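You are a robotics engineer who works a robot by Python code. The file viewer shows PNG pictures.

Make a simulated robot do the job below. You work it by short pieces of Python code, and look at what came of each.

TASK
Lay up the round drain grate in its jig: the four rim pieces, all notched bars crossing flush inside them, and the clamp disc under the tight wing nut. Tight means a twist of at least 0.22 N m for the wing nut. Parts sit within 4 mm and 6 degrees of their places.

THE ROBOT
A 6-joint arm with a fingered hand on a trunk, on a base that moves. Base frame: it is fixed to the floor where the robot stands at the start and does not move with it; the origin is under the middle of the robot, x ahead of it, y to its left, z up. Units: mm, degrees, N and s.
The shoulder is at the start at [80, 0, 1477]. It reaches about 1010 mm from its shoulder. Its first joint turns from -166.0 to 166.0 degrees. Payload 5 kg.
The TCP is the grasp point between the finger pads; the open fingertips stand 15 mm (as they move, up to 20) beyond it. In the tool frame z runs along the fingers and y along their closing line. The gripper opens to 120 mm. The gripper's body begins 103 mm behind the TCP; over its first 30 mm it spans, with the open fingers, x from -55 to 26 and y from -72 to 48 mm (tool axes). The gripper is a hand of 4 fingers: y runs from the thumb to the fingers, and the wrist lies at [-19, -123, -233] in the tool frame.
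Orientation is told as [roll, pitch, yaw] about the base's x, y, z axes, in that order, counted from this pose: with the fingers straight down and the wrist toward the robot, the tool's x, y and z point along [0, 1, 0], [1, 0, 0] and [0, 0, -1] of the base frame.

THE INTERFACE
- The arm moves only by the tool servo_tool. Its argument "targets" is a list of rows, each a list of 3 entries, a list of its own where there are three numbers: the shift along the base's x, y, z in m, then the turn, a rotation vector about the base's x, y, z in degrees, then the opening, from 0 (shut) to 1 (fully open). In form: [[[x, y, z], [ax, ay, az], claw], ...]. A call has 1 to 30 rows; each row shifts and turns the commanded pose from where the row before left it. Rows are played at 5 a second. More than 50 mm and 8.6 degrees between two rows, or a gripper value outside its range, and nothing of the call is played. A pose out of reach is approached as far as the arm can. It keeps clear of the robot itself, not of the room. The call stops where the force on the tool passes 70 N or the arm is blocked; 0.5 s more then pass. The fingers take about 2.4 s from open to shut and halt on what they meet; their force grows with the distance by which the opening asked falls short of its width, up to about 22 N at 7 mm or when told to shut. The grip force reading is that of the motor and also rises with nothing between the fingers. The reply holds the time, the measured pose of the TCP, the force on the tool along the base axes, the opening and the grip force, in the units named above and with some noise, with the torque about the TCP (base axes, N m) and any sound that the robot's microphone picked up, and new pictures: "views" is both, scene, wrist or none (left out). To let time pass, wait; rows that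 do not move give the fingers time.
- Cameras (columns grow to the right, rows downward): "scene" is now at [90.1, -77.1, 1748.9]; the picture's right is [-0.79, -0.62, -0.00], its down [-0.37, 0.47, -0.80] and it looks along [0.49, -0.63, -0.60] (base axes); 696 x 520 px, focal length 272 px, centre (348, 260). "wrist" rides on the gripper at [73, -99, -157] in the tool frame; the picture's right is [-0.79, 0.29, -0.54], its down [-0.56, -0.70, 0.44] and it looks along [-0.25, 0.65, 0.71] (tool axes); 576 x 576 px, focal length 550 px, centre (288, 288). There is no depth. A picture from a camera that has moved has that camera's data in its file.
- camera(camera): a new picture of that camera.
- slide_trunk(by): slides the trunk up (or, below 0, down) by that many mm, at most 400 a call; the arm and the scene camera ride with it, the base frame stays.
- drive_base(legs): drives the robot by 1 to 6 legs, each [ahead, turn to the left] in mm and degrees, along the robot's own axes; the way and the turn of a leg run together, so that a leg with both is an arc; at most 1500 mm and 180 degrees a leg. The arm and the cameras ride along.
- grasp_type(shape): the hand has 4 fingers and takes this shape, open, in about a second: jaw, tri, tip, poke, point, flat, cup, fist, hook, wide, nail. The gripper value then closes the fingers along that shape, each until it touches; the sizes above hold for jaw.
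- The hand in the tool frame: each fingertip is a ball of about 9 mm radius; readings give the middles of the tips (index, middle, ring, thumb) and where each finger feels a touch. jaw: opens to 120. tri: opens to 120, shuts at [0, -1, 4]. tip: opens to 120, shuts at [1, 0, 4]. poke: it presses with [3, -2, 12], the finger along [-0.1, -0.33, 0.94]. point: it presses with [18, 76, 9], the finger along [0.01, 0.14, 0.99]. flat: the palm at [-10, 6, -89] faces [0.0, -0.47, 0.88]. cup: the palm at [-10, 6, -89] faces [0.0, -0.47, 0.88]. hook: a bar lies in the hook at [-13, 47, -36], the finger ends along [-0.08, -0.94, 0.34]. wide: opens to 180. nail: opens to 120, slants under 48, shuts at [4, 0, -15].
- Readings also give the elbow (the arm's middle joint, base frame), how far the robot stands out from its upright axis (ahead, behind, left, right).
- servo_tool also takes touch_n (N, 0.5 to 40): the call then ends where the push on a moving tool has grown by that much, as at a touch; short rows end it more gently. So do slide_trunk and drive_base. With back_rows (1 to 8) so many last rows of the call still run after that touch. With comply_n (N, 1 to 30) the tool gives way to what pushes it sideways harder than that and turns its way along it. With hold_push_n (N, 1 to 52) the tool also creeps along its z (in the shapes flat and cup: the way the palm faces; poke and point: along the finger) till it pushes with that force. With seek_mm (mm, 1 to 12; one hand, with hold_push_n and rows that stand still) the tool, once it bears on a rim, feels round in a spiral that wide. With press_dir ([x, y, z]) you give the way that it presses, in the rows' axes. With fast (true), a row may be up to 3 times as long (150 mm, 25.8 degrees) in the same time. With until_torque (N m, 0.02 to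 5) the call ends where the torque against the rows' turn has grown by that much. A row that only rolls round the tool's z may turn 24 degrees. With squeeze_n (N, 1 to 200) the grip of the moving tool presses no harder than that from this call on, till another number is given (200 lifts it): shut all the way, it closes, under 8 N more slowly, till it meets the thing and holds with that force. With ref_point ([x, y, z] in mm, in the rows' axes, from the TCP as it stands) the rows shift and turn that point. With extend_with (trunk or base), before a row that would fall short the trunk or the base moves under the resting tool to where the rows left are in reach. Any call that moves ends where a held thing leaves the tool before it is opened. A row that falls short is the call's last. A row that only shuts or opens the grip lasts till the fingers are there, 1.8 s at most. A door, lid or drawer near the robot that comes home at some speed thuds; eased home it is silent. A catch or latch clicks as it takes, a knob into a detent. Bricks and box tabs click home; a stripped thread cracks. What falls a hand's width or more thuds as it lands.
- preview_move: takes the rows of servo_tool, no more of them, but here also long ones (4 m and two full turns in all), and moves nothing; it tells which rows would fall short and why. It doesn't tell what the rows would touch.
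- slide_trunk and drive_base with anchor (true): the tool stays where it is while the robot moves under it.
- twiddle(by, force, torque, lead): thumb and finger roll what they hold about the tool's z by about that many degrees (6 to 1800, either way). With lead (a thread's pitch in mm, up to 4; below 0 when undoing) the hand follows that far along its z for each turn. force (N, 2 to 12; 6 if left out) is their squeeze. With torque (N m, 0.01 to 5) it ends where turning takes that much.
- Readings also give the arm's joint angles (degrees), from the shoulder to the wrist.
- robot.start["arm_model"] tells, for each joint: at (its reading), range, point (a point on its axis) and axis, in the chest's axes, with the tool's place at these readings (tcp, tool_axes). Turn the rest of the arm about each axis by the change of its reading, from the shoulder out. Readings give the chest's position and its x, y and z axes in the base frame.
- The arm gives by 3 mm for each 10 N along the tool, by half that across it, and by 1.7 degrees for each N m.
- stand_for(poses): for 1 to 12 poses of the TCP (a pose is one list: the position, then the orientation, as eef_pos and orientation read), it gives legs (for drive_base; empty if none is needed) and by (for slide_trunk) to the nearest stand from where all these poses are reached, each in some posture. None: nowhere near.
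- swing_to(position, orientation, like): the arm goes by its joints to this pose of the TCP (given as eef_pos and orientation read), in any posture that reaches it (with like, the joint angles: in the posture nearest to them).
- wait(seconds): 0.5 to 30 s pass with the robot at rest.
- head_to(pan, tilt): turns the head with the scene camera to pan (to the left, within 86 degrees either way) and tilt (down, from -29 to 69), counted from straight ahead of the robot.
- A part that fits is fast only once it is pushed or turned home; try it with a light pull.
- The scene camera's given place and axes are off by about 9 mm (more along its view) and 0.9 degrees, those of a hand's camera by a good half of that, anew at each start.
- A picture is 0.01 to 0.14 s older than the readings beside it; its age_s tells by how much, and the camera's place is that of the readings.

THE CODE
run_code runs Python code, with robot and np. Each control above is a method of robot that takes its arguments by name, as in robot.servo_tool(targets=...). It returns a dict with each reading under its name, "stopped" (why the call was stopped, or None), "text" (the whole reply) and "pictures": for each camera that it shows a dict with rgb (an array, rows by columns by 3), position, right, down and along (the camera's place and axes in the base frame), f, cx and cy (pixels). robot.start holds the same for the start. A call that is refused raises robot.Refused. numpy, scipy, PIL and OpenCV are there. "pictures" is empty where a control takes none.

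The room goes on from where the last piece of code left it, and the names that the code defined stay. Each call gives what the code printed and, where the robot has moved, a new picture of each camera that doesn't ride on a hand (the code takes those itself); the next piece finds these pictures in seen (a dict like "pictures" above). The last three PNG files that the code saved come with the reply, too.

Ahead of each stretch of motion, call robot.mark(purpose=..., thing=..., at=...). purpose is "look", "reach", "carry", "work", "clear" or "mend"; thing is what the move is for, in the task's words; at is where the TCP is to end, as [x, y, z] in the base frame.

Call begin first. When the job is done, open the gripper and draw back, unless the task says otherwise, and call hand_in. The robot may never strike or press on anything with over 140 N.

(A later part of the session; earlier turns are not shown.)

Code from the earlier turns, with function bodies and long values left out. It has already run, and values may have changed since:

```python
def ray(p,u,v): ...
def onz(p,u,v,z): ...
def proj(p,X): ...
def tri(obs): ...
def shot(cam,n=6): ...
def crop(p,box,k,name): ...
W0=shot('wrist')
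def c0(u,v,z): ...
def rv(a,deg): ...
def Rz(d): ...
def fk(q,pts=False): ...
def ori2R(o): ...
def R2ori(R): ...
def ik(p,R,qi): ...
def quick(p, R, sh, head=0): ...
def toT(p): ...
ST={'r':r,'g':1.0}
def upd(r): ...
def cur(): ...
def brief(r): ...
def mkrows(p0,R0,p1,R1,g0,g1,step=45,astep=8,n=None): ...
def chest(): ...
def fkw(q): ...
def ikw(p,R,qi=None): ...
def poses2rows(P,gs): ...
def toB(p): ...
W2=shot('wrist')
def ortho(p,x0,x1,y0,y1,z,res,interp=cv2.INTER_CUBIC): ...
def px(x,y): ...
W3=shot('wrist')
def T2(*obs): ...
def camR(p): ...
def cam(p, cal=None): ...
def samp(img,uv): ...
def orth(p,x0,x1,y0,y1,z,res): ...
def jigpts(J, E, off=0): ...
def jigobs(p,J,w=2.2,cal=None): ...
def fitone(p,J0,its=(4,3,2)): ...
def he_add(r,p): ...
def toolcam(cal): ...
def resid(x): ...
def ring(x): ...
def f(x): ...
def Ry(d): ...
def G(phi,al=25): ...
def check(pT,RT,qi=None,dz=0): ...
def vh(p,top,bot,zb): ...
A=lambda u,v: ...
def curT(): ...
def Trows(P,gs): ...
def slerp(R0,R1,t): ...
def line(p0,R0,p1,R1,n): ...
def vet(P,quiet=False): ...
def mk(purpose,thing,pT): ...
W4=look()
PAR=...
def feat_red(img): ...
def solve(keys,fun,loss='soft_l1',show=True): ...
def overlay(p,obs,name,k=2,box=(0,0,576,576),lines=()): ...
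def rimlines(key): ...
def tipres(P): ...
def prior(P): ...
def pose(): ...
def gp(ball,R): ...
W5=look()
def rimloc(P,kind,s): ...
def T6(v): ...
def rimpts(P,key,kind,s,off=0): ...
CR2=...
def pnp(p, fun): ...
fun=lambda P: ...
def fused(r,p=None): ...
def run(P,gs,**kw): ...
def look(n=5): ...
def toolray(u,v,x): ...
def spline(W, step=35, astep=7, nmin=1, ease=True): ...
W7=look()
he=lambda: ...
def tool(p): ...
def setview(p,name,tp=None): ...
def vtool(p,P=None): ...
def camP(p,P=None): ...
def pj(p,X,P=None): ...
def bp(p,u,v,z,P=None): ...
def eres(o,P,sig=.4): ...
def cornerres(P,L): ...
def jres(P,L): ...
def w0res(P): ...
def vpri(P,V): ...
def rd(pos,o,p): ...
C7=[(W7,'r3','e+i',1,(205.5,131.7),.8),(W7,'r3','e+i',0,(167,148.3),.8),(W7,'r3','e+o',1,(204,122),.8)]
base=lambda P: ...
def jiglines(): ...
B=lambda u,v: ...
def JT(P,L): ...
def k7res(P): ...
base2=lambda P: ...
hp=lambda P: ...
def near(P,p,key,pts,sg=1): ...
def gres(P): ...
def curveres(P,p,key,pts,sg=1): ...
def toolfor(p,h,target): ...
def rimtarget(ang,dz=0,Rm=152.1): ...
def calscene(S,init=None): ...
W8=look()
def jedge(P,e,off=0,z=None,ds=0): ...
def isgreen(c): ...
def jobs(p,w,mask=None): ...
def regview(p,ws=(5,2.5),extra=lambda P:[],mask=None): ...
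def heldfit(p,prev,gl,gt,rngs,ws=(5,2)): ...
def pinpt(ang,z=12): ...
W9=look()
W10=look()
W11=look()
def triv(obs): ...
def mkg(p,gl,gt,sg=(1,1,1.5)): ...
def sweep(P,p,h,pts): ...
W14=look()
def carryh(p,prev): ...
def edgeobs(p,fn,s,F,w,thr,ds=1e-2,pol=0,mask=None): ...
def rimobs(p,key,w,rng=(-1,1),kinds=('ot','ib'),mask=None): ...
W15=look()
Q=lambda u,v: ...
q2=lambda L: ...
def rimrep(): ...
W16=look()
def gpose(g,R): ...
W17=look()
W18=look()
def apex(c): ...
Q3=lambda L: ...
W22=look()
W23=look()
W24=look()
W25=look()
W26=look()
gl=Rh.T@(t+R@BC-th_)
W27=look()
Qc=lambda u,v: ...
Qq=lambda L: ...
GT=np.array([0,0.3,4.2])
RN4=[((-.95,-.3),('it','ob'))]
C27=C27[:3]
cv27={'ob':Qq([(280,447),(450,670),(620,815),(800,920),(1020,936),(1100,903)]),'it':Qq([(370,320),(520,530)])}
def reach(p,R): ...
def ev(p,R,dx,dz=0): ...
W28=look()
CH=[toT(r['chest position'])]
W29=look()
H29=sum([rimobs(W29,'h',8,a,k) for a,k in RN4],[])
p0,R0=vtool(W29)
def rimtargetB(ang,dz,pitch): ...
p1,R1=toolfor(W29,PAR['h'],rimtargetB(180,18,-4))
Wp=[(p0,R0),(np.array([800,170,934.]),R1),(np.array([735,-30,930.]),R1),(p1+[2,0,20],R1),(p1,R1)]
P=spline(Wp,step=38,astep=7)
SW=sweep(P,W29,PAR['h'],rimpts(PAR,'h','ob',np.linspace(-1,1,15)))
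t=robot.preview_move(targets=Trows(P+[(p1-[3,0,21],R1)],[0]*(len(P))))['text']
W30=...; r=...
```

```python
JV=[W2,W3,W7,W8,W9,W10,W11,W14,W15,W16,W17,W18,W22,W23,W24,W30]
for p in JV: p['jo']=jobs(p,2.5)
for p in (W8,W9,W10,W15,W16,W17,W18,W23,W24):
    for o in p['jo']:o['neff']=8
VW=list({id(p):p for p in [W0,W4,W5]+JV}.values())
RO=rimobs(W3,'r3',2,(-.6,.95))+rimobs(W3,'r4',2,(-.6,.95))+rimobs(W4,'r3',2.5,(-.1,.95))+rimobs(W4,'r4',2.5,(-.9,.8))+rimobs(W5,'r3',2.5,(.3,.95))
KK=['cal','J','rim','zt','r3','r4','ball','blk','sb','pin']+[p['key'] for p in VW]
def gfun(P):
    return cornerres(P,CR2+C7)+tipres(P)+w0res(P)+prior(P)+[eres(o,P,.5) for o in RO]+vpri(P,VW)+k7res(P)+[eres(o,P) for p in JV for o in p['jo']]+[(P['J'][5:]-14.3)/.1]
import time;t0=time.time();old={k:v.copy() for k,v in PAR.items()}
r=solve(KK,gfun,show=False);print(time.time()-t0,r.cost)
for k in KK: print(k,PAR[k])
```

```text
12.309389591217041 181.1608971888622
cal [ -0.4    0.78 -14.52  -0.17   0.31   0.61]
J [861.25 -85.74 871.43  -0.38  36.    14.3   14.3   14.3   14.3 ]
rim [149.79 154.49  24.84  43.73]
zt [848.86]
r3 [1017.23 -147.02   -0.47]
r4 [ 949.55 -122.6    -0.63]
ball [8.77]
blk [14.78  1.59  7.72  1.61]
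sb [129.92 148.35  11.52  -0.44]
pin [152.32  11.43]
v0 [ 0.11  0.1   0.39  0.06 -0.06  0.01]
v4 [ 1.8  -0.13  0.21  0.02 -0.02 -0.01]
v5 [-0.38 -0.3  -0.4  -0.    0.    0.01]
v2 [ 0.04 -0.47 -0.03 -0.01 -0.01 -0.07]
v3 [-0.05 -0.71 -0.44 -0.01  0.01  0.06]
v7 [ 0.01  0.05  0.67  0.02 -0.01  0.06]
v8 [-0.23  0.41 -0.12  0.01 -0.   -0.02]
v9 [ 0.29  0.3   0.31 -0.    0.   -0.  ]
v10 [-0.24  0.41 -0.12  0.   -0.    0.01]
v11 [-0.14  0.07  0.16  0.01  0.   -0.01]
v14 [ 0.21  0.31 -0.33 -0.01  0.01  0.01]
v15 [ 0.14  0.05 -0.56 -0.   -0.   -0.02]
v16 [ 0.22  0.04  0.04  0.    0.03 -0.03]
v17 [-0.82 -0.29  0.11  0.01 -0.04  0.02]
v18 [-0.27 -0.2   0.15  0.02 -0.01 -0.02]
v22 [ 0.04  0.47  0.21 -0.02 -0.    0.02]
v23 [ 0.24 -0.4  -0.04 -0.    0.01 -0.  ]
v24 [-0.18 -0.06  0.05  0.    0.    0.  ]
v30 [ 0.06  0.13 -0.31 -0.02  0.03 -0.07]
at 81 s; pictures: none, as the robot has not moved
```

```python
CAL=PAR['cal'].copy()
C30=[(W30,)+c[1:] for c in C27];g30=mkg(W30,gl+[0,0,2],GT,(.7,.7,3))
for w in(3,1.5):
    H30=sum([rimobs(W30,'h',w,a,k) for a,k in RN4],[]);solve(['h'],lambda P:[eres(o,P,.6) for o in H30]+g30(P)+cornerres(P,C30)+curveres(P,W30,'h',{'ob':cv27['ob'][3:]},1.),show=w==1.5)
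print(g30(PAR));rimrep()
def rimtarget(ang,dz=0,Rm=152.3):
    J=PAR['J'];a=J[3]+ang
    return np.r_[J[:2]+Rm*np.array([np.cos(np.radians(a)),np.sin(np.radians(a))]),J[2]-PAR['blk'][2]+PAR['rim'][2]+dz,0,0,a]
p0,R0=vtool(W30);p1,R1=toolfor(W30,PAR['h'],rimtargetB(180,-1.5,-3));print(p1-p0)
pm=np.r_[p1[:2],p0[2]-2]
P=[(p0,R0),(pm,R1)]+line(pm,R1,p1,R1,5)
t=robot.preview_move(targets=Trows(P,[0]*(len(P)-1)))['text'];print(t[:40])
r=run(P,[0]*(len(P)-1),touch_n=7)
W31=look();setview(W31,'31');O31=regview(W31);carryh(W31,W30);print(PAR['h']);rimrep()
hk=PAR['h'].copy();L=rimlines('h');PAR['h']=rimtarget(180);L2=rimlines('h');PAR['h']=hk
overlay(W31,[],'a.png',k=3,box=(0,110,480,540),lines=L2)
```

```text
h [712.79 -83.98 903.79  -0.1   -4.44 179.59] +- [0.73 0.46 0.8  0.3  0.65 0.38]
cost 5.695440234698756 92
[array([-0.51,  1.75,  1.16])]
ib R [149.13 148.47 148.04 147.93 148.11] ang [ 135.6   157.59  179.68 -158.19 -136.08] z [875.81 878.11 878.84 877.91 875.44]
ob R [153.83 153.16 152.73 152.62 152.81] ang [ 135.61  157.6   179.69 -158.19 -136.08] z [876.08 878.45 879.21 878.24 875.7 ]
[ -2.63  -0.76 -16.79]
every row is in reach
fingertips at the 
t 82.3 T [710.5 -84.2 898.9] oriT [-7.3 -9.7  2.7] F_T [-0.   0.1 -1.1] M [ 0.    0.02 -0.01] gap 0.0 ff 18.3 q [24.1, -13.8, 0.0, 116.5, 19.4, -59.3, -36.1] stop stopped in row 6: the force on the tool changed by as much as was asked; the commanded pose now lies on the row's line, as far along as the tool got
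   pose [710.43 -84.49 899.41] err [0.89 1.05 8.83] [0.   0.16 0.03] tips [10.8, 9.0, 5.1] [-0.7, -9.9, 4.0] ['touch: [[12.0, 3.4, 2.9], [-12.9, 2.8, 5.6], -, [0.5, -3.8, 5.1]]', "stopped in row 6: the force on the tool changed by as much as was asked; the commanded pose now lies on the row's line, as far along as the tool got"]
reg [-0.02 -0.01 -0.19 -0.02  0.02 -0.12] [(185, 0.12, 0.55), (170, -0.3, 1.25)]
[711.11 -83.71 895.65   0.02  -3.18 179.53]
ib R [149.95 149.54 149.18 148.94 148.84] ang [ 135.81  157.68  179.6  -158.42 -136.43] z [868.37 870.1  870.72 870.14 868.46]
ob R [154.65 154.23 153.87 153.64 153.54] ang [ 135.82  157.69  179.61 -158.42 -136.43] z [868.56 870.34 870.98 870.39 868.65]
at 82 s; pictures: scene, a.png
```

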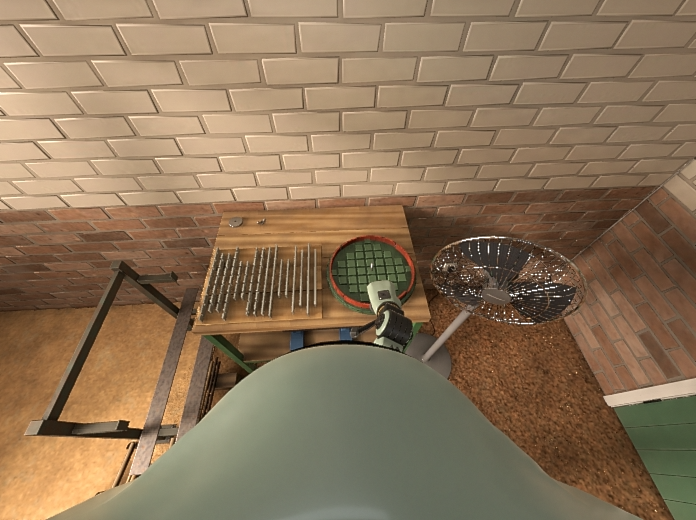

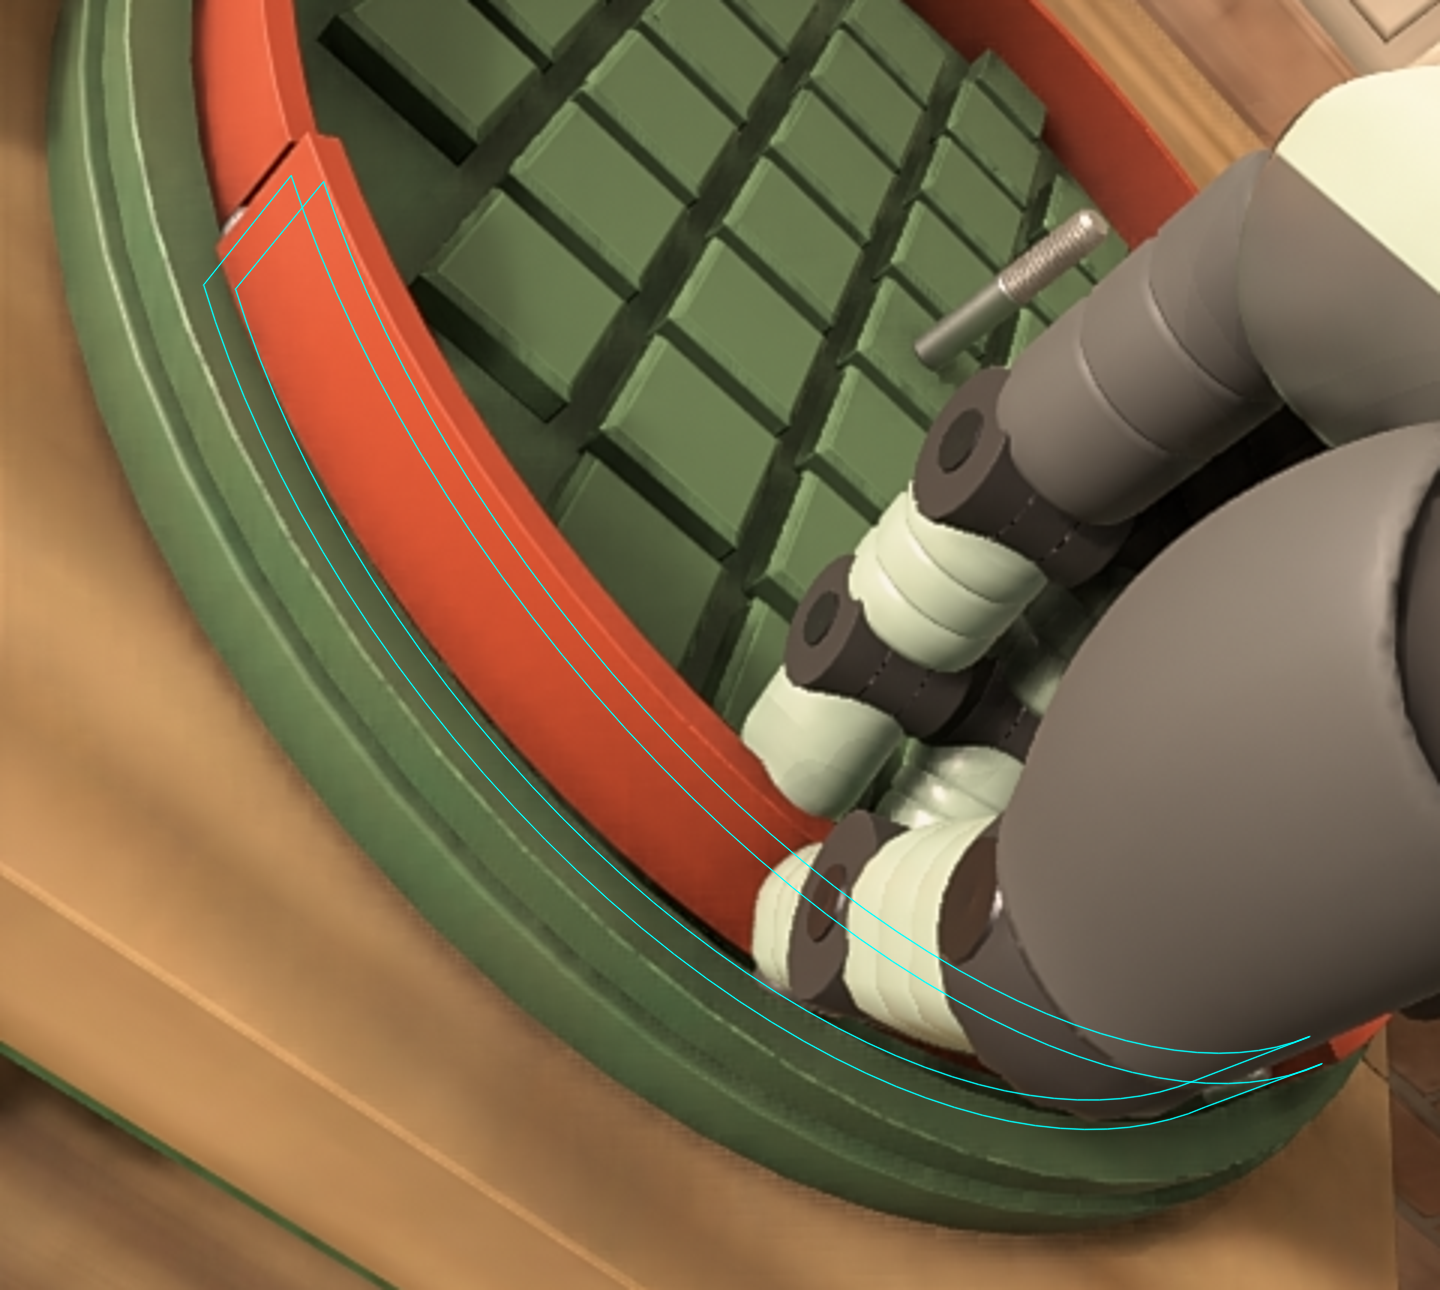

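```python
p0,R0=vtool(W31);pm=p0+[-2,-.5,0];p1=pm+[0,0,-10]
P=[(p0,R0),(pm,R0)]+line(pm,R0,p1,R0,4)
r=run(P,[0]*(len(P)-1),touch_n=7)
W32=look();setview(W32,'32');O32=regview(W32);carryh(W32,W31);print(PAR['h']);rimrep()
overlay(W32,[],'a.png',k=3,box=(0,110,480,540),lines=L2)
```

```text
t 83.6 T [709.1 -85.9 900.4] oriT [-7.4 -9.8  2.8] F_T [ 0.   0.  -1.8] M [ 0.    0.02 -0.01] gap 0.0 ff 18.2 q [24.4, -14.2, 0.0, 116.6, 19.7, -59.0, -36.5] stop stopped in row 4: the force on the tool changed by as much as was asked; the commanded pose now lies on the row's line, as far along as the tool got
   pose [708.38 -85.05 900.1 ] err [-0.03 -0.05 10.89] [ 0.   -0.15  0.1 ] tips [11.4, 8.5, 4.0] [-0.7, -9.9, 4.0] ['touch: [[12.0, 2.8, 4.2], [-12.5, 2.1, 4.5], -, [0.3, -2.9, 5.6]]', "stopped in row 4: the force on the tool changed by as much as was asked; the commanded pose now lies on the row's line, as far along as the tool got"]
reg [-0.11  0.28 -1.36 -0.02  0.05 -0.08] [(186, -0.01, 0.34), (174, -0.22, 1.35)]
[708.98 -83.98 895.18   0.04  -3.08 179.55]
ib R [151.27 151.37 151.26 150.97 150.53] ang [ 136.45  158.08  179.72 -158.61 -136.89] z [867.94 869.63 870.25 869.71 868.09]
ob R [155.97 156.07 155.96 155.67 155.23] ang [ 136.44  158.08  179.73 -158.6  -136.88] z [868.12 869.86 870.5  869.95 868.27]
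at 84 s; pictures: scene, a.png
```

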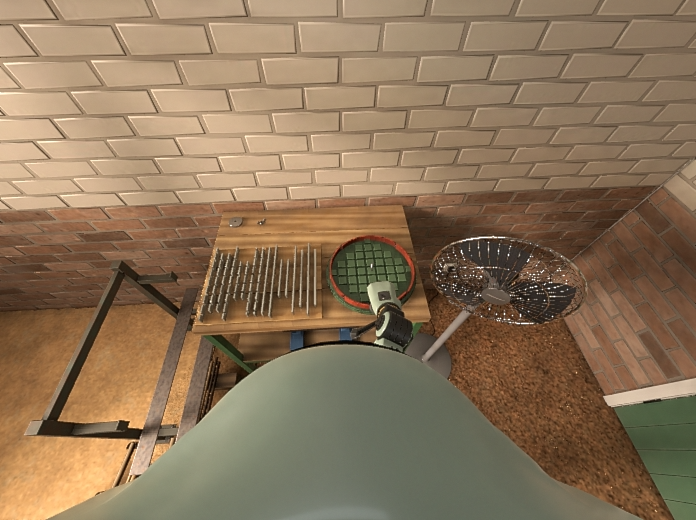

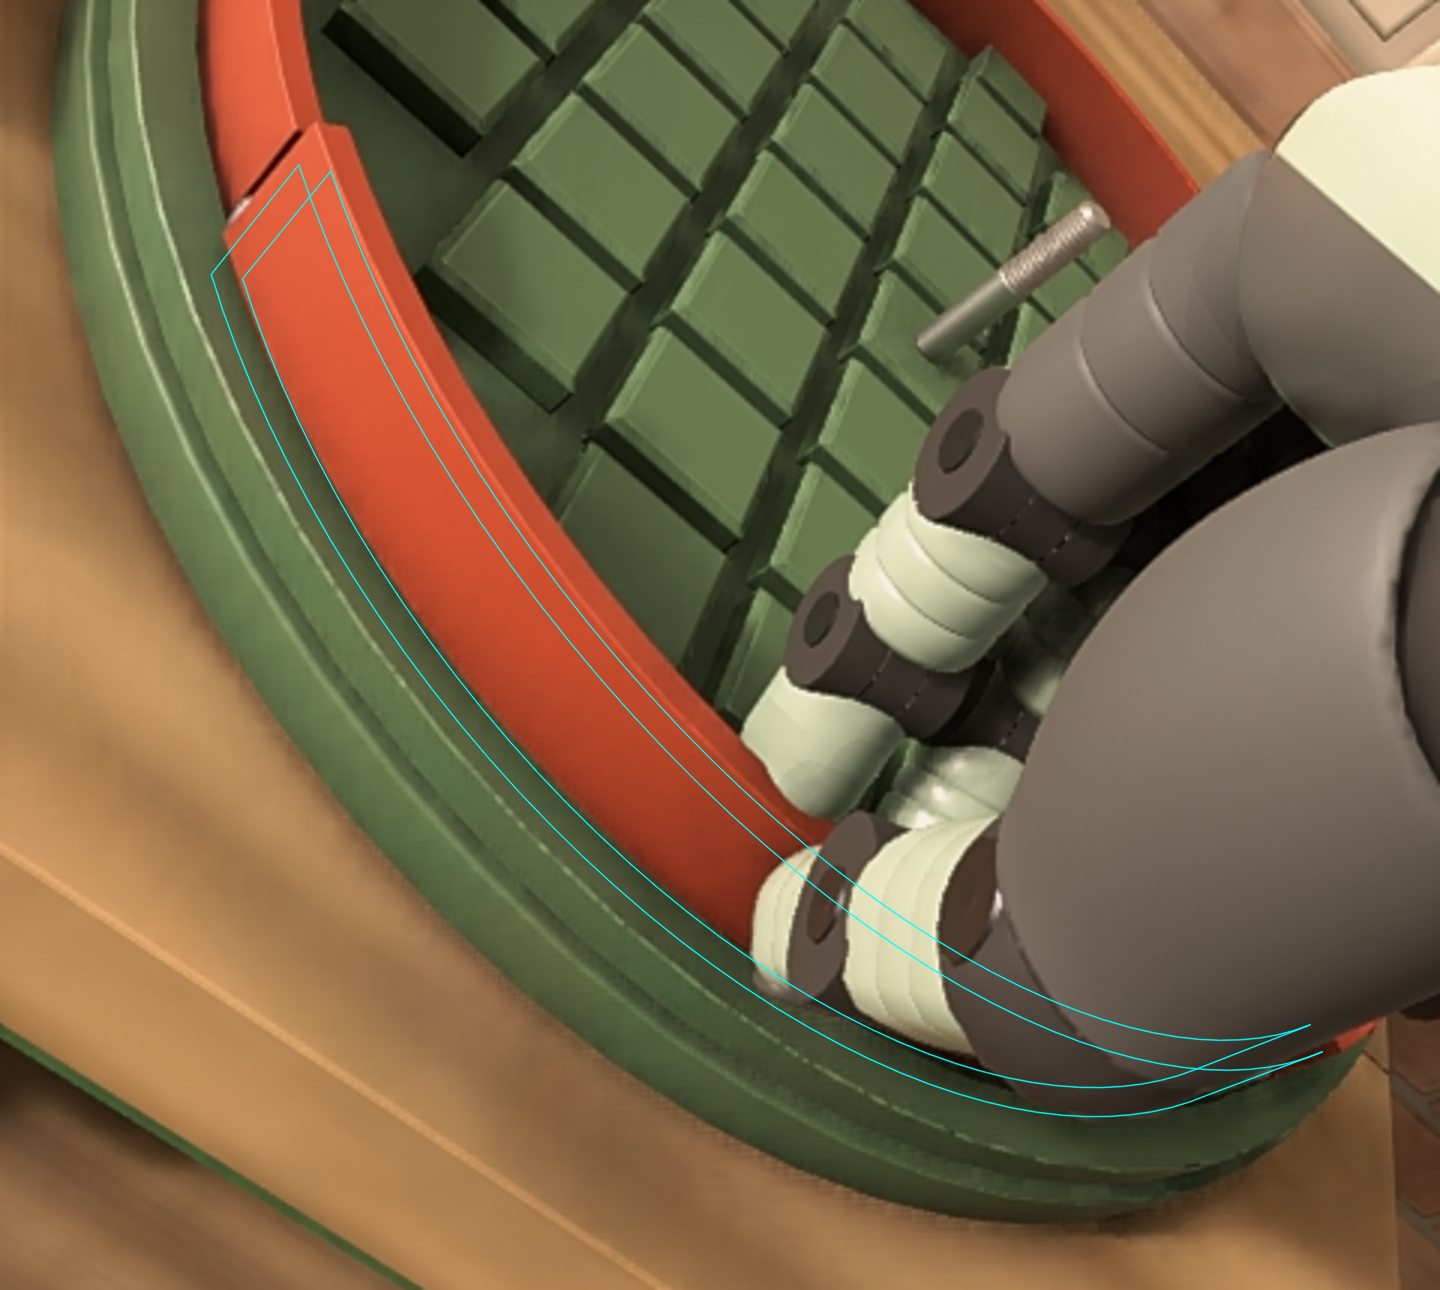

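```python
p0,R0=vtool(W32)
P=[(p0,R0)]+[(p0+d,R0) for d in np.array([[.6,0,-1.2],[1.1,0,-2],[1.4,0,-3],[1.2,0,-5.5],[1.1,0,-8],[1.1,0,-10]])]
r=run(P,[0]*(len(P)-1),touch_n=10)
W33=look();setview(W33,'33');O33=regview(W33);carryh(W33,W32);print(PAR['h']);rimrep()
overlay(W33,[],'a.png',k=3,box=(0,110,480,540),lines=L2)
```

```text
t 85.1 T [709.  -85.2 891.8] oriT [-7.5 -9.9  2.8] F_T [-1.1  0.5  4. ] M [-0.    0.09 -0.05] gap 0.0 ff 18.1 q [24.3, -14.2, 0.0, 115.2, 19.9, -57.5, -36.9] stop None
   pose [709.16 -84.97 891.73] err [-0.22 -0.2   2.99] [-0.03 -0.15  0.04] tips [11.4, 8.5, 4.0] [-0.7, -9.9, 4.0] ['touch: [[11.9, 3.0, 2.8], [-11.8, 2.2, 4.7], -, [0.3, -2.8, 5.1]]']
reg [-0.03 -0.03 -0.19 -0.04  0.01 -0.1 ] [(151, 0.1, 0.54), (163, -0.34, 1.26)]
[709.85 -84.22 887.97   0.11  -2.95 179.48]
ib R [150.3  150.35 150.34 150.27 150.15] ang [ 136.26  158.04  179.82 -158.39 -136.59] z [860.7  862.38 863.04 862.6  861.11]
ob R [155.   155.05 155.03 154.97 154.85] ang [ 136.26  158.04  179.82 -158.39 -136.59] z [860.87 862.6  863.28 862.83 861.29]
at 85 s; pictures: scene, a.png
```

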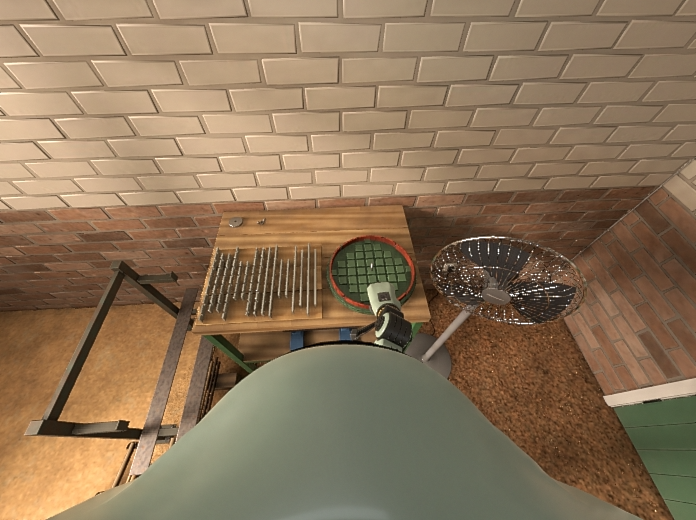

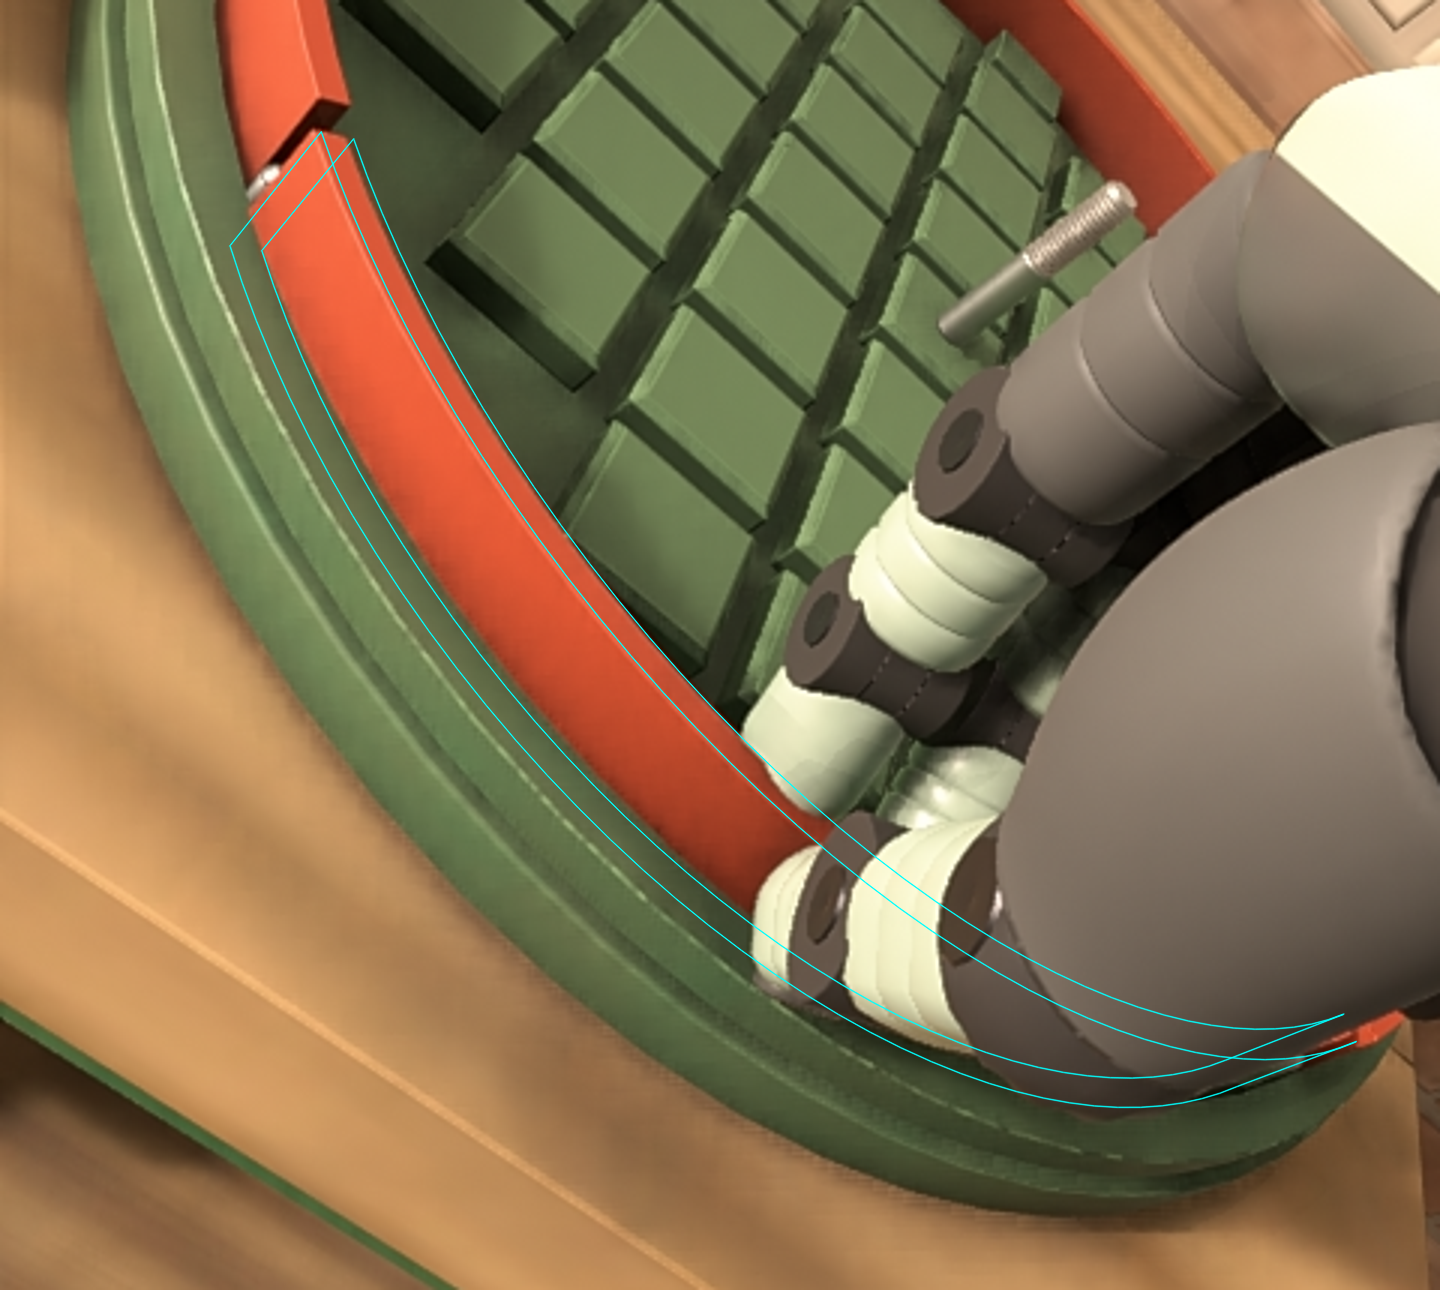

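```python
print(triv([(W25,(80+500/6,490+92/6)),(W26,(492/2,100+828/2)),(W27,Qc(425,1070))]))
for u,v in[(72,229),(88,241),(95,354),(110,368),(315,437),(329,450),(287,674),(302,688)]: print(bp(W29,u/2,v/2,881),end=' ')
p0,R0=ST['cmd'];pm,Rm=ST['pose'];p0=np.r_[pm[:2],p0[2]];R0=Rm
p1=np.array([850.,497,925]);R1=G(90,5)
mk('clear','rim piece',p0+[0,0,45])
Wp=[(p0,R0),(p0+[3,0,45],R0),(np.array([770.,60,950]),slerp(R0,R1,.25)),(p1+[-10,-60,22],slerp(R0,R1,.95)),(p1,R1)]
P=[(p0,R0),(p0+[0,0,2],R0)]+spline(Wp,step=45,astep=7.5)[1:];vet(P);print(len(P))
t=robot.preview_move(targets=Trows(P,[0.1]*(len(P)-1)))['text'];print(t[:200])
```

```text
(array([986.5 , 347.39, 882.45]), array([ 0.5, -1.5, -0.5,  0.1,  0.1,  1.3]))
[1000.31  498.51  881.  ] [1000.83  494.2   881.  ] [969.4  473.02 881.  ] [968.92 468.63 881.  ] [1000.02  422.32  881.  ] [999.66 417.37 881.  ] [926.64 396.85 881.  ] [926.02 392.35 881.  ] vet: joint margin 26 fan 124 ikerr 0.0
18
every row is in reach
fingertips at the last pose, as now bent (base frame): [[895.0, -400.0, 920.0], [907.0, -418.0, 921.0], [905.0, -438.0, 1006.0], [886.0, -419.0, 921.0]]
at 85 s; pictures: scene
```

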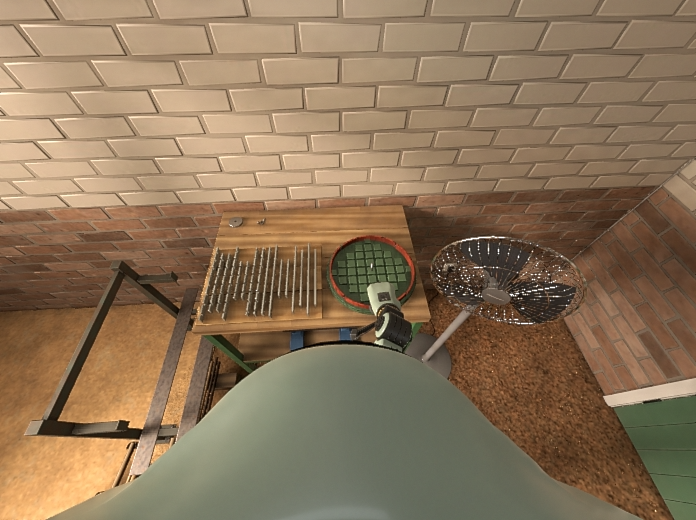

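```python
p1=np.array([833.,497,922]);Wp[-1]=(p1,R1);Wp[-2]=(p1+[-10,-60,22],slerp(R0,R1,.95))
P=[(p0,R0),(p0+[0,0,2],R0)]+spline(Wp,step=45,astep=7.5)[1:]
r=run(P[:5],[.1,.12,.12,.12])
W34=look();setview(W34,'34');O34=regview(W34)
mk('reach','notched bar',[833,497,881])
c=ST['cmd'];r=run([c]+P[5:],[.12]*4+[.08]*(len(P)-9))
W35=look();setview(W35,'35')
L=[]
for a in(0,90,180,-90): PAR['h']=rimtarget(a);L+=rimlines('h')[:2]
overlay(W34,[],'a.png',k=2,lines=L);crop(W35,(0,0,576,576),2,'b.png')
```

```text
t 86.4 T [735.  -29.  940.1] oriT [-8.1 -8.8 11.2] F_T [ 0.4  1.4 -1.4] M [-0.02 -0.01  0.03] gap 13.1 ff 0.0 q [15.3, -11.1, 0.0, 121.4, 16.9, -66.9, -33.1] stop None
   pose [734.61 -28.79 940.11] err [0.14 0.27 0.09] [-0.14  0.1  -0.01] tips [11.3, 16.7, 4.1] [0.8, -17.2, 3.5] []
reg [-0.16  0.36 -0.01 -0.05  0.03  0.02] [(133, 0.1, 0.63), (128, 0.0, 1.21)]
t 89.4 T [831.8 496.4 923.3] oriT [-4.5  0.4 89.6] F_T [0.6 0.7 1. ] M [-0.03 -0.    0.02] gap 8.4 ff 0.0 q [-35.5, 37.9, 0.0, 54.9, 30.1, -70.9, -64.2] stop None
   pose [832.2  496.62 923.3 ] err [-0.8  -0.38  1.3 ] [-0.38  0.49 -0.32] tips [11.0, 13.1, 4.5] [0.5, -14.3, 3.0] []
at 89 s; pictures: scene, a.png, b.png
```

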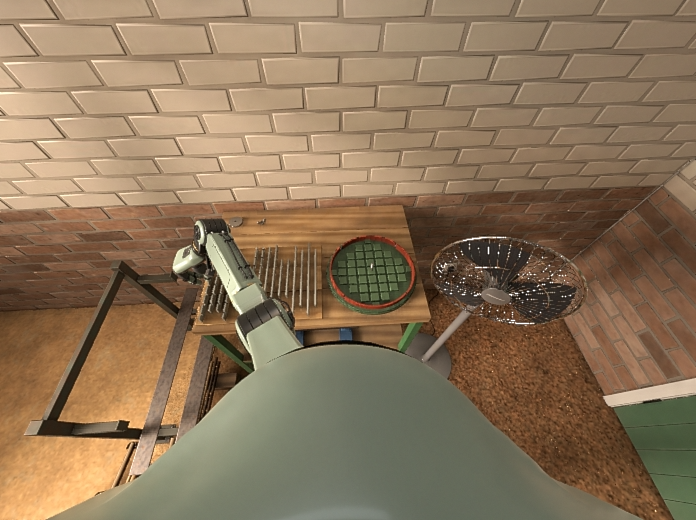

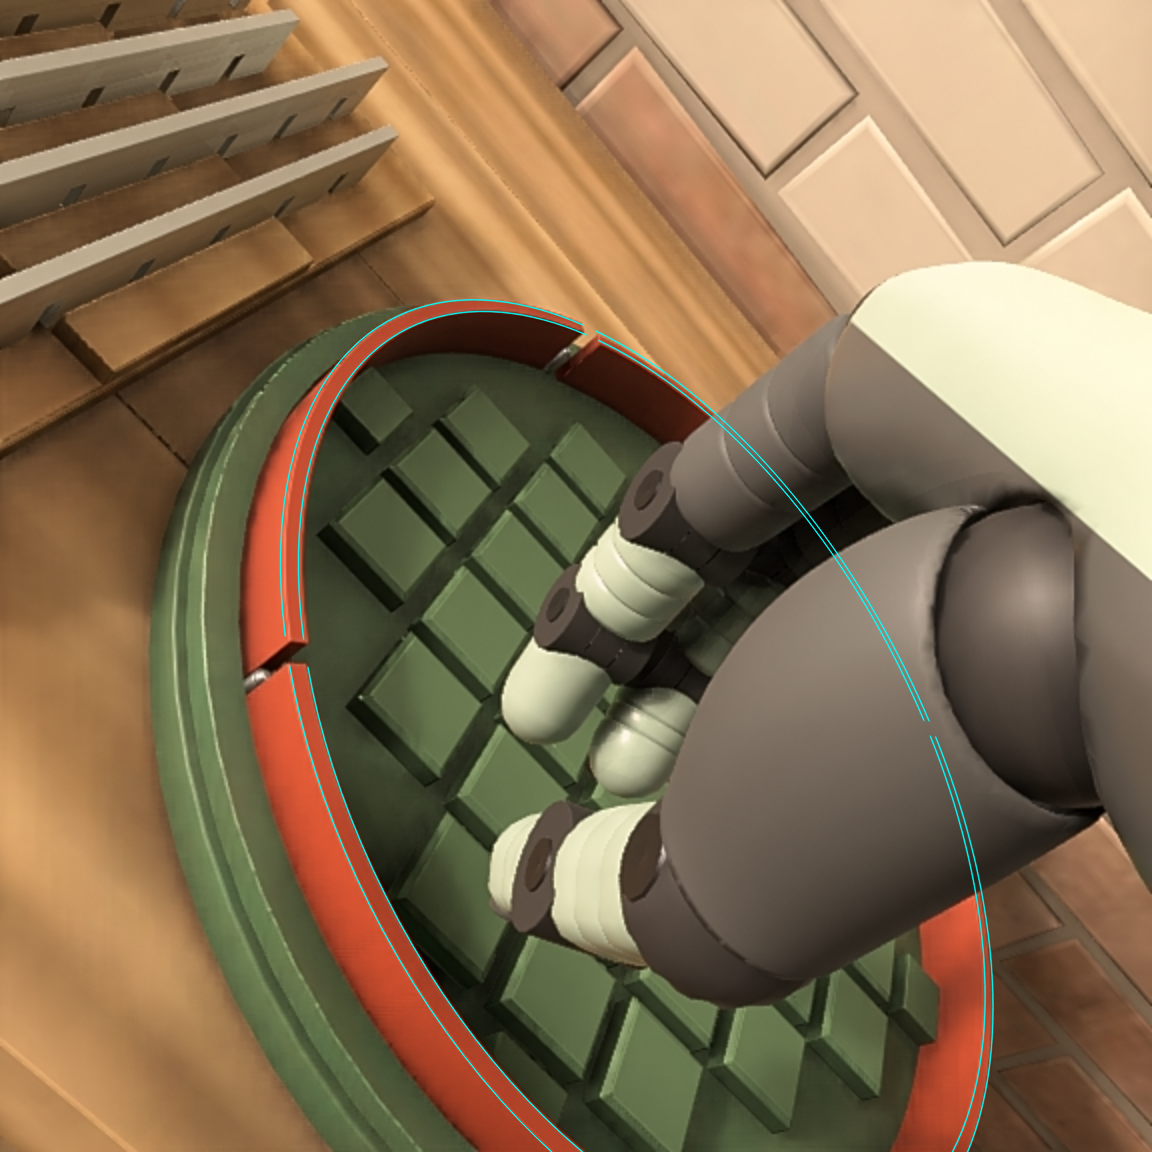

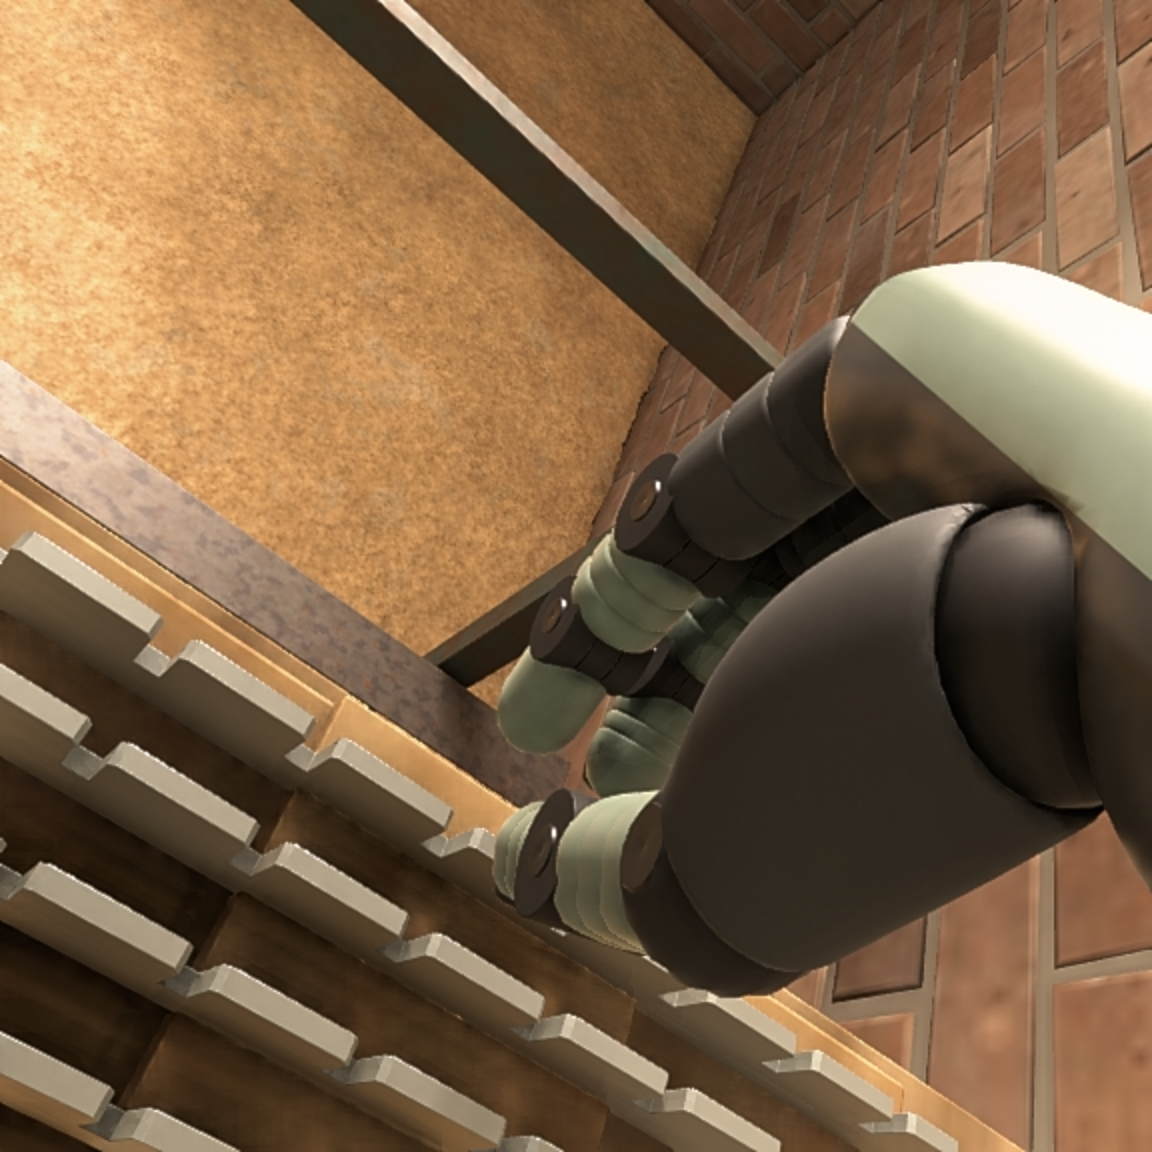

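```python
crop(W35,(0,250,260,460),6,'a.png');crop(W35,(300,470,500,576),7,'b.png')
```

```text
at 89 s; pictures: a.png, b.png
```

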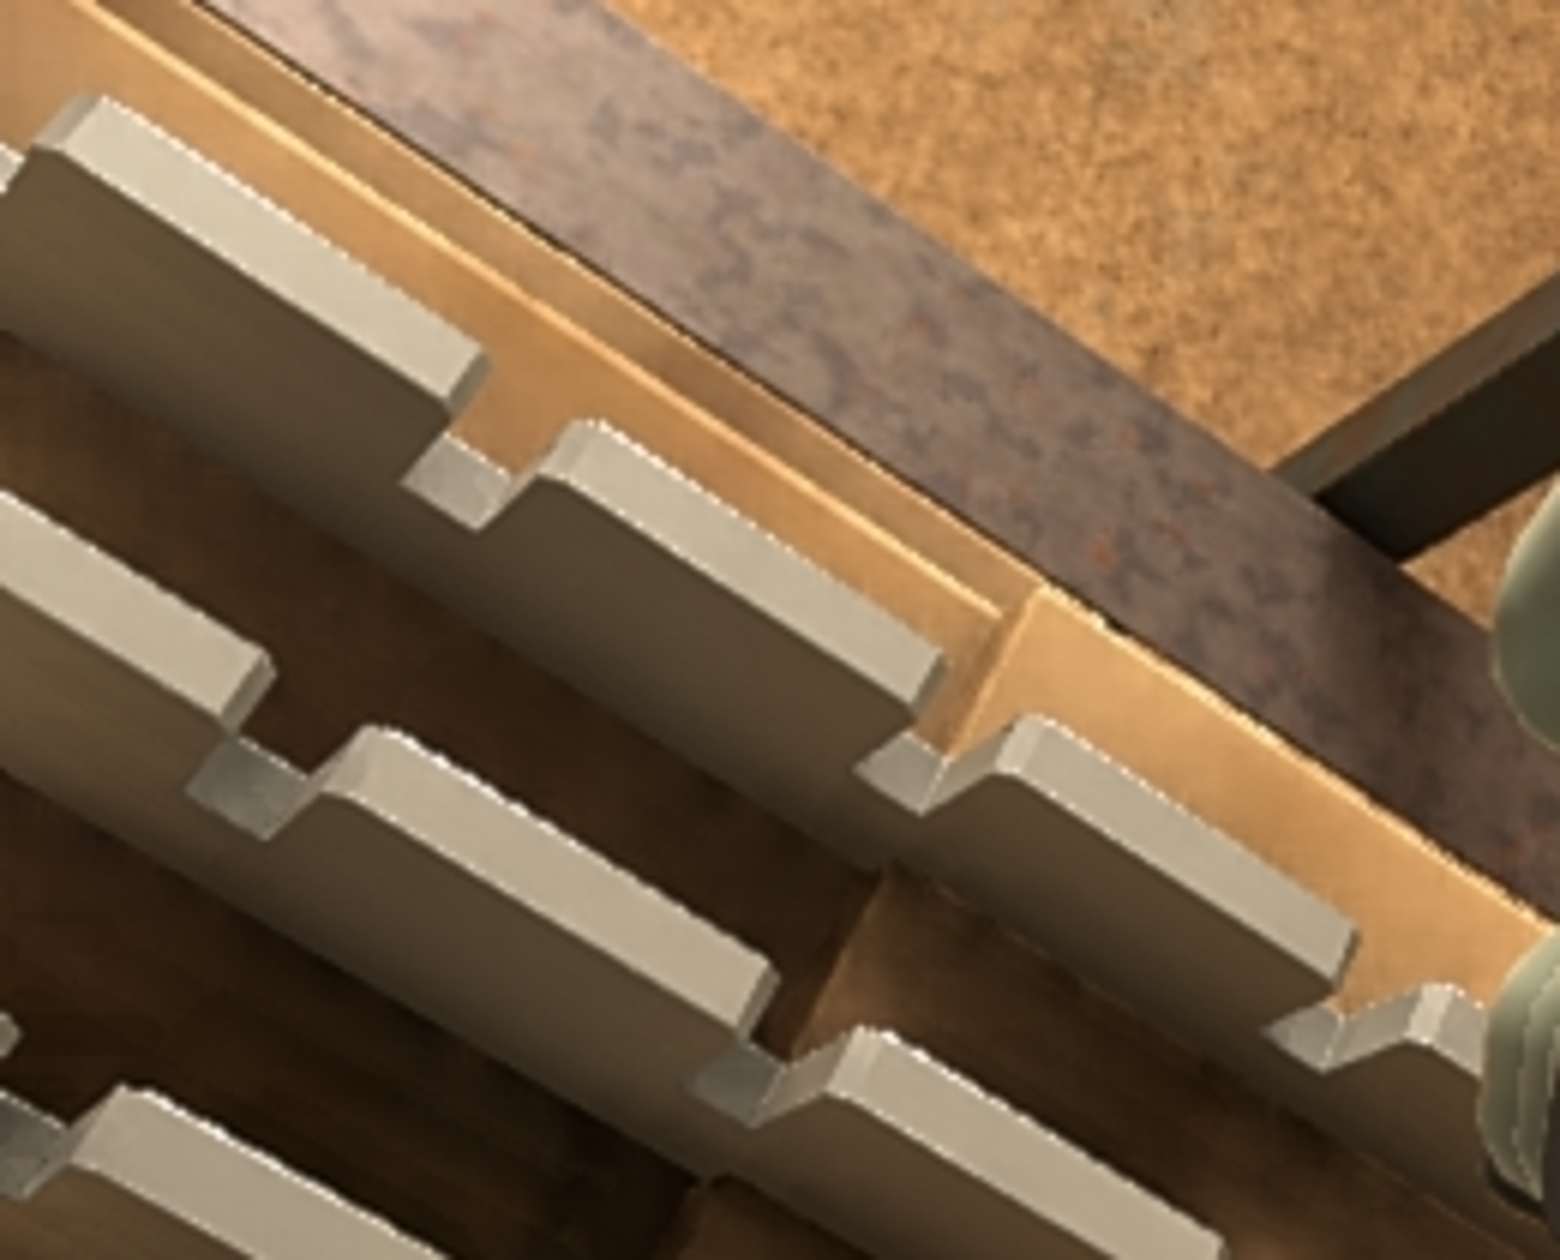

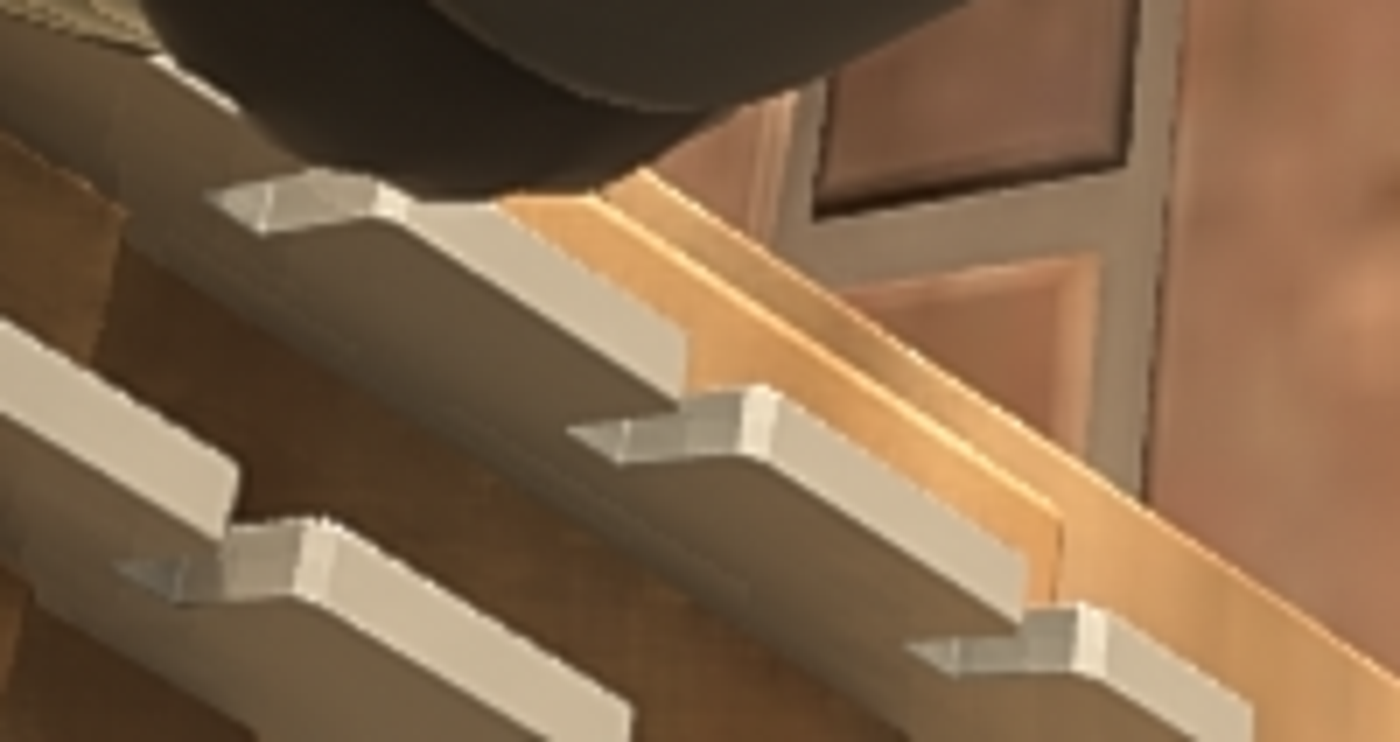

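```python
Fa=lambda u,v:np.array([u/6,250+v/6]);Fb=lambda u,v:np.array([300+u/7,470+v/7])
print([bp(W35,*q,882) for q in (Fa(446,404),Fa(570,483),Fa(909,707),Fa(1333,980),Fb(403,221),Fb(768,460),Fb(1100,676))])
PAR['bar']=np.array([5.,25.,3.4,12.5,1.5,1.5]) # thickness,height,notch half width,depth,chamfer width,chamfer depth
def barloc(P,n,side,lev,face):
    t,H,w,d,c,cz=P['bar']
    return np.array([n+side*(w+(c if lev==0 else 0)),face*t/2,[0,-cz,-d][lev]])
def BT(P,key,L): R,t=T6(P[key]);return np.asarray(L,float)@R.T+t
PB=[(-90,-1,2,-1,Fa(402,484)),(-90,1,2,-1,Fa(478,531)),(-90,-1,1,-1,Fa(451,418)),(-90,1,1,-1,Fa(540,475)),(-90,-1,0,-1,Fa(446,404)),(-90,1,0,-1,Fa(570,483)),
(-54,-1,2,-1,Fa(853,768)),(-54,1,2,-1,Fa(922,815)),(-54,-1,1,-1,Fa(916,722)),(-54,1,1,-1,Fa(995,770)),(-54,-1,0,-1,Fa(909,707)),(-54,1,0,-1,Fa(1022,777)),
(-18,-1,2,-1,Fa(1264,1030)),(-18,1,2,-1,Fa(1325,1073)),(-18,-1,1,-1,Fa(1337,993)),(-18,1,1,-1,Fa(1405,1040)),(-18,-1,0,-1,Fa(1333,980)),(-18,1,0,-1,Fa(1434,1043)),
(54,-1,2,-1,Fb(205,196)),(54,1,2,-1,Fb(260,235)),(54,1,1,-1,Fb(370,216)),(54,1,0,-1,Fb(403,221)),(90,-1,2,-1,Fb(566,430)),(90,1,2,-1,Fb(618,464)),(90,1,1,-1,Fb(740,454)),(90,1,0,-1,Fb(768,460)),(90,-1,0,-1,Fb(680,402)),
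(126,-1,2,-1,Fb(904,647)),(126,1,2,-1,Fb(950,676)),(126,1,1,-1,Fb(1072,671)),(126,1,0,-1,Fb(1100,676)),(126,-1,0,-1,Fb(1020,627)),
(-90,-1,0,1,Fa(486,352)),(-90,1,0,1,Fa(602,422)),(-54,-1,0,1,Fa(941,653)),(-54,1,0,1,Fa(1051,718)),(-18,-1,0,1,Fa(1358,924))]
PAR['b1']=np.array([851,496.5,882,0,0,0.]);PAR['hl']=np.array([148.])
def pbres(P): return [(pj(W35,BT(P,'b1',barloc(P,n,s,l,f)),P)-uv)/.6 for n,s,l,f,uv in PB]+[P['b1'][3:5]/[1,.05],[(P['bar'][1]-25)/.1]]+[(pj(W29,BT(P,'b1',[P['hl'][0],f*P['bar'][0]/2,0]),P)-uv)/1. for f,uv in((1,(36,114.5)),(-1,(44,120.5)))]
r=solve(['b1','bar','hl'],pbres);print(np.round(np.array(pbres(PAR)[:len(PB)])*.6,1).tolist())
```

```text
[array([754.12, 495.9 , 882.  ]), array([763.38, 495.95, 882.  ]), array([790.33, 495.58, 882.  ]), array([826.89, 495.56, 882.  ]), array([908.76, 495.05, 882.  ]), array([945.24, 494.75, 882.  ]), array([981.29, 494.54, 882.  ])]
b1 [848.37 496.5  884.34  -0.05   0.01  -0.39] +- [0.09 0.13 0.23 0.55 0.05 0.05]
bar [ 4.69 25.    3.   12.55  1.47  1.46] +- [0.18 0.1  0.08 0.25 0.11 0.23]
hl [147.87] +- [0.64]
cost 12.135741130376374 81
[[0.2, -0.3], [0.5, 0.2], [1.2, 0.8], [-0.2, -0.0], [0.0, -0.4], [-0.6, -0.5], [-0.1, 0.3], [0.2, 0.0], [0.8, 0.3], [-0.3, 0.1], [0.5, -0.2], [-0.3, -0.1], [-0.6, 0.2], [-0.1, -0.1], [0.2, 0.4], [-0.2, -0.3], [-0.0, 0.0], [-0.5, 0.2], [-0.7, -0.1], [0.4, 0.0], [0.3, -0.2], [-0.1, 0.1], [-0.2, -0.2], [0.6, 0.2], [-0.4, -0.2], [-0.1, -0.0], [-0.1, 0.1], [-0.5, -0.5], [0.5, 0.3], [0.1, -0.0], [0.3, 0.4], [0.2, -0.1], [-0.2, -0.7], [0.1, 0.6], [0.2, -0.4], [-0.4, 0.5], [-0.3, 0.0]]
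at 89 s; pictures: none, as the robot has not moved
```

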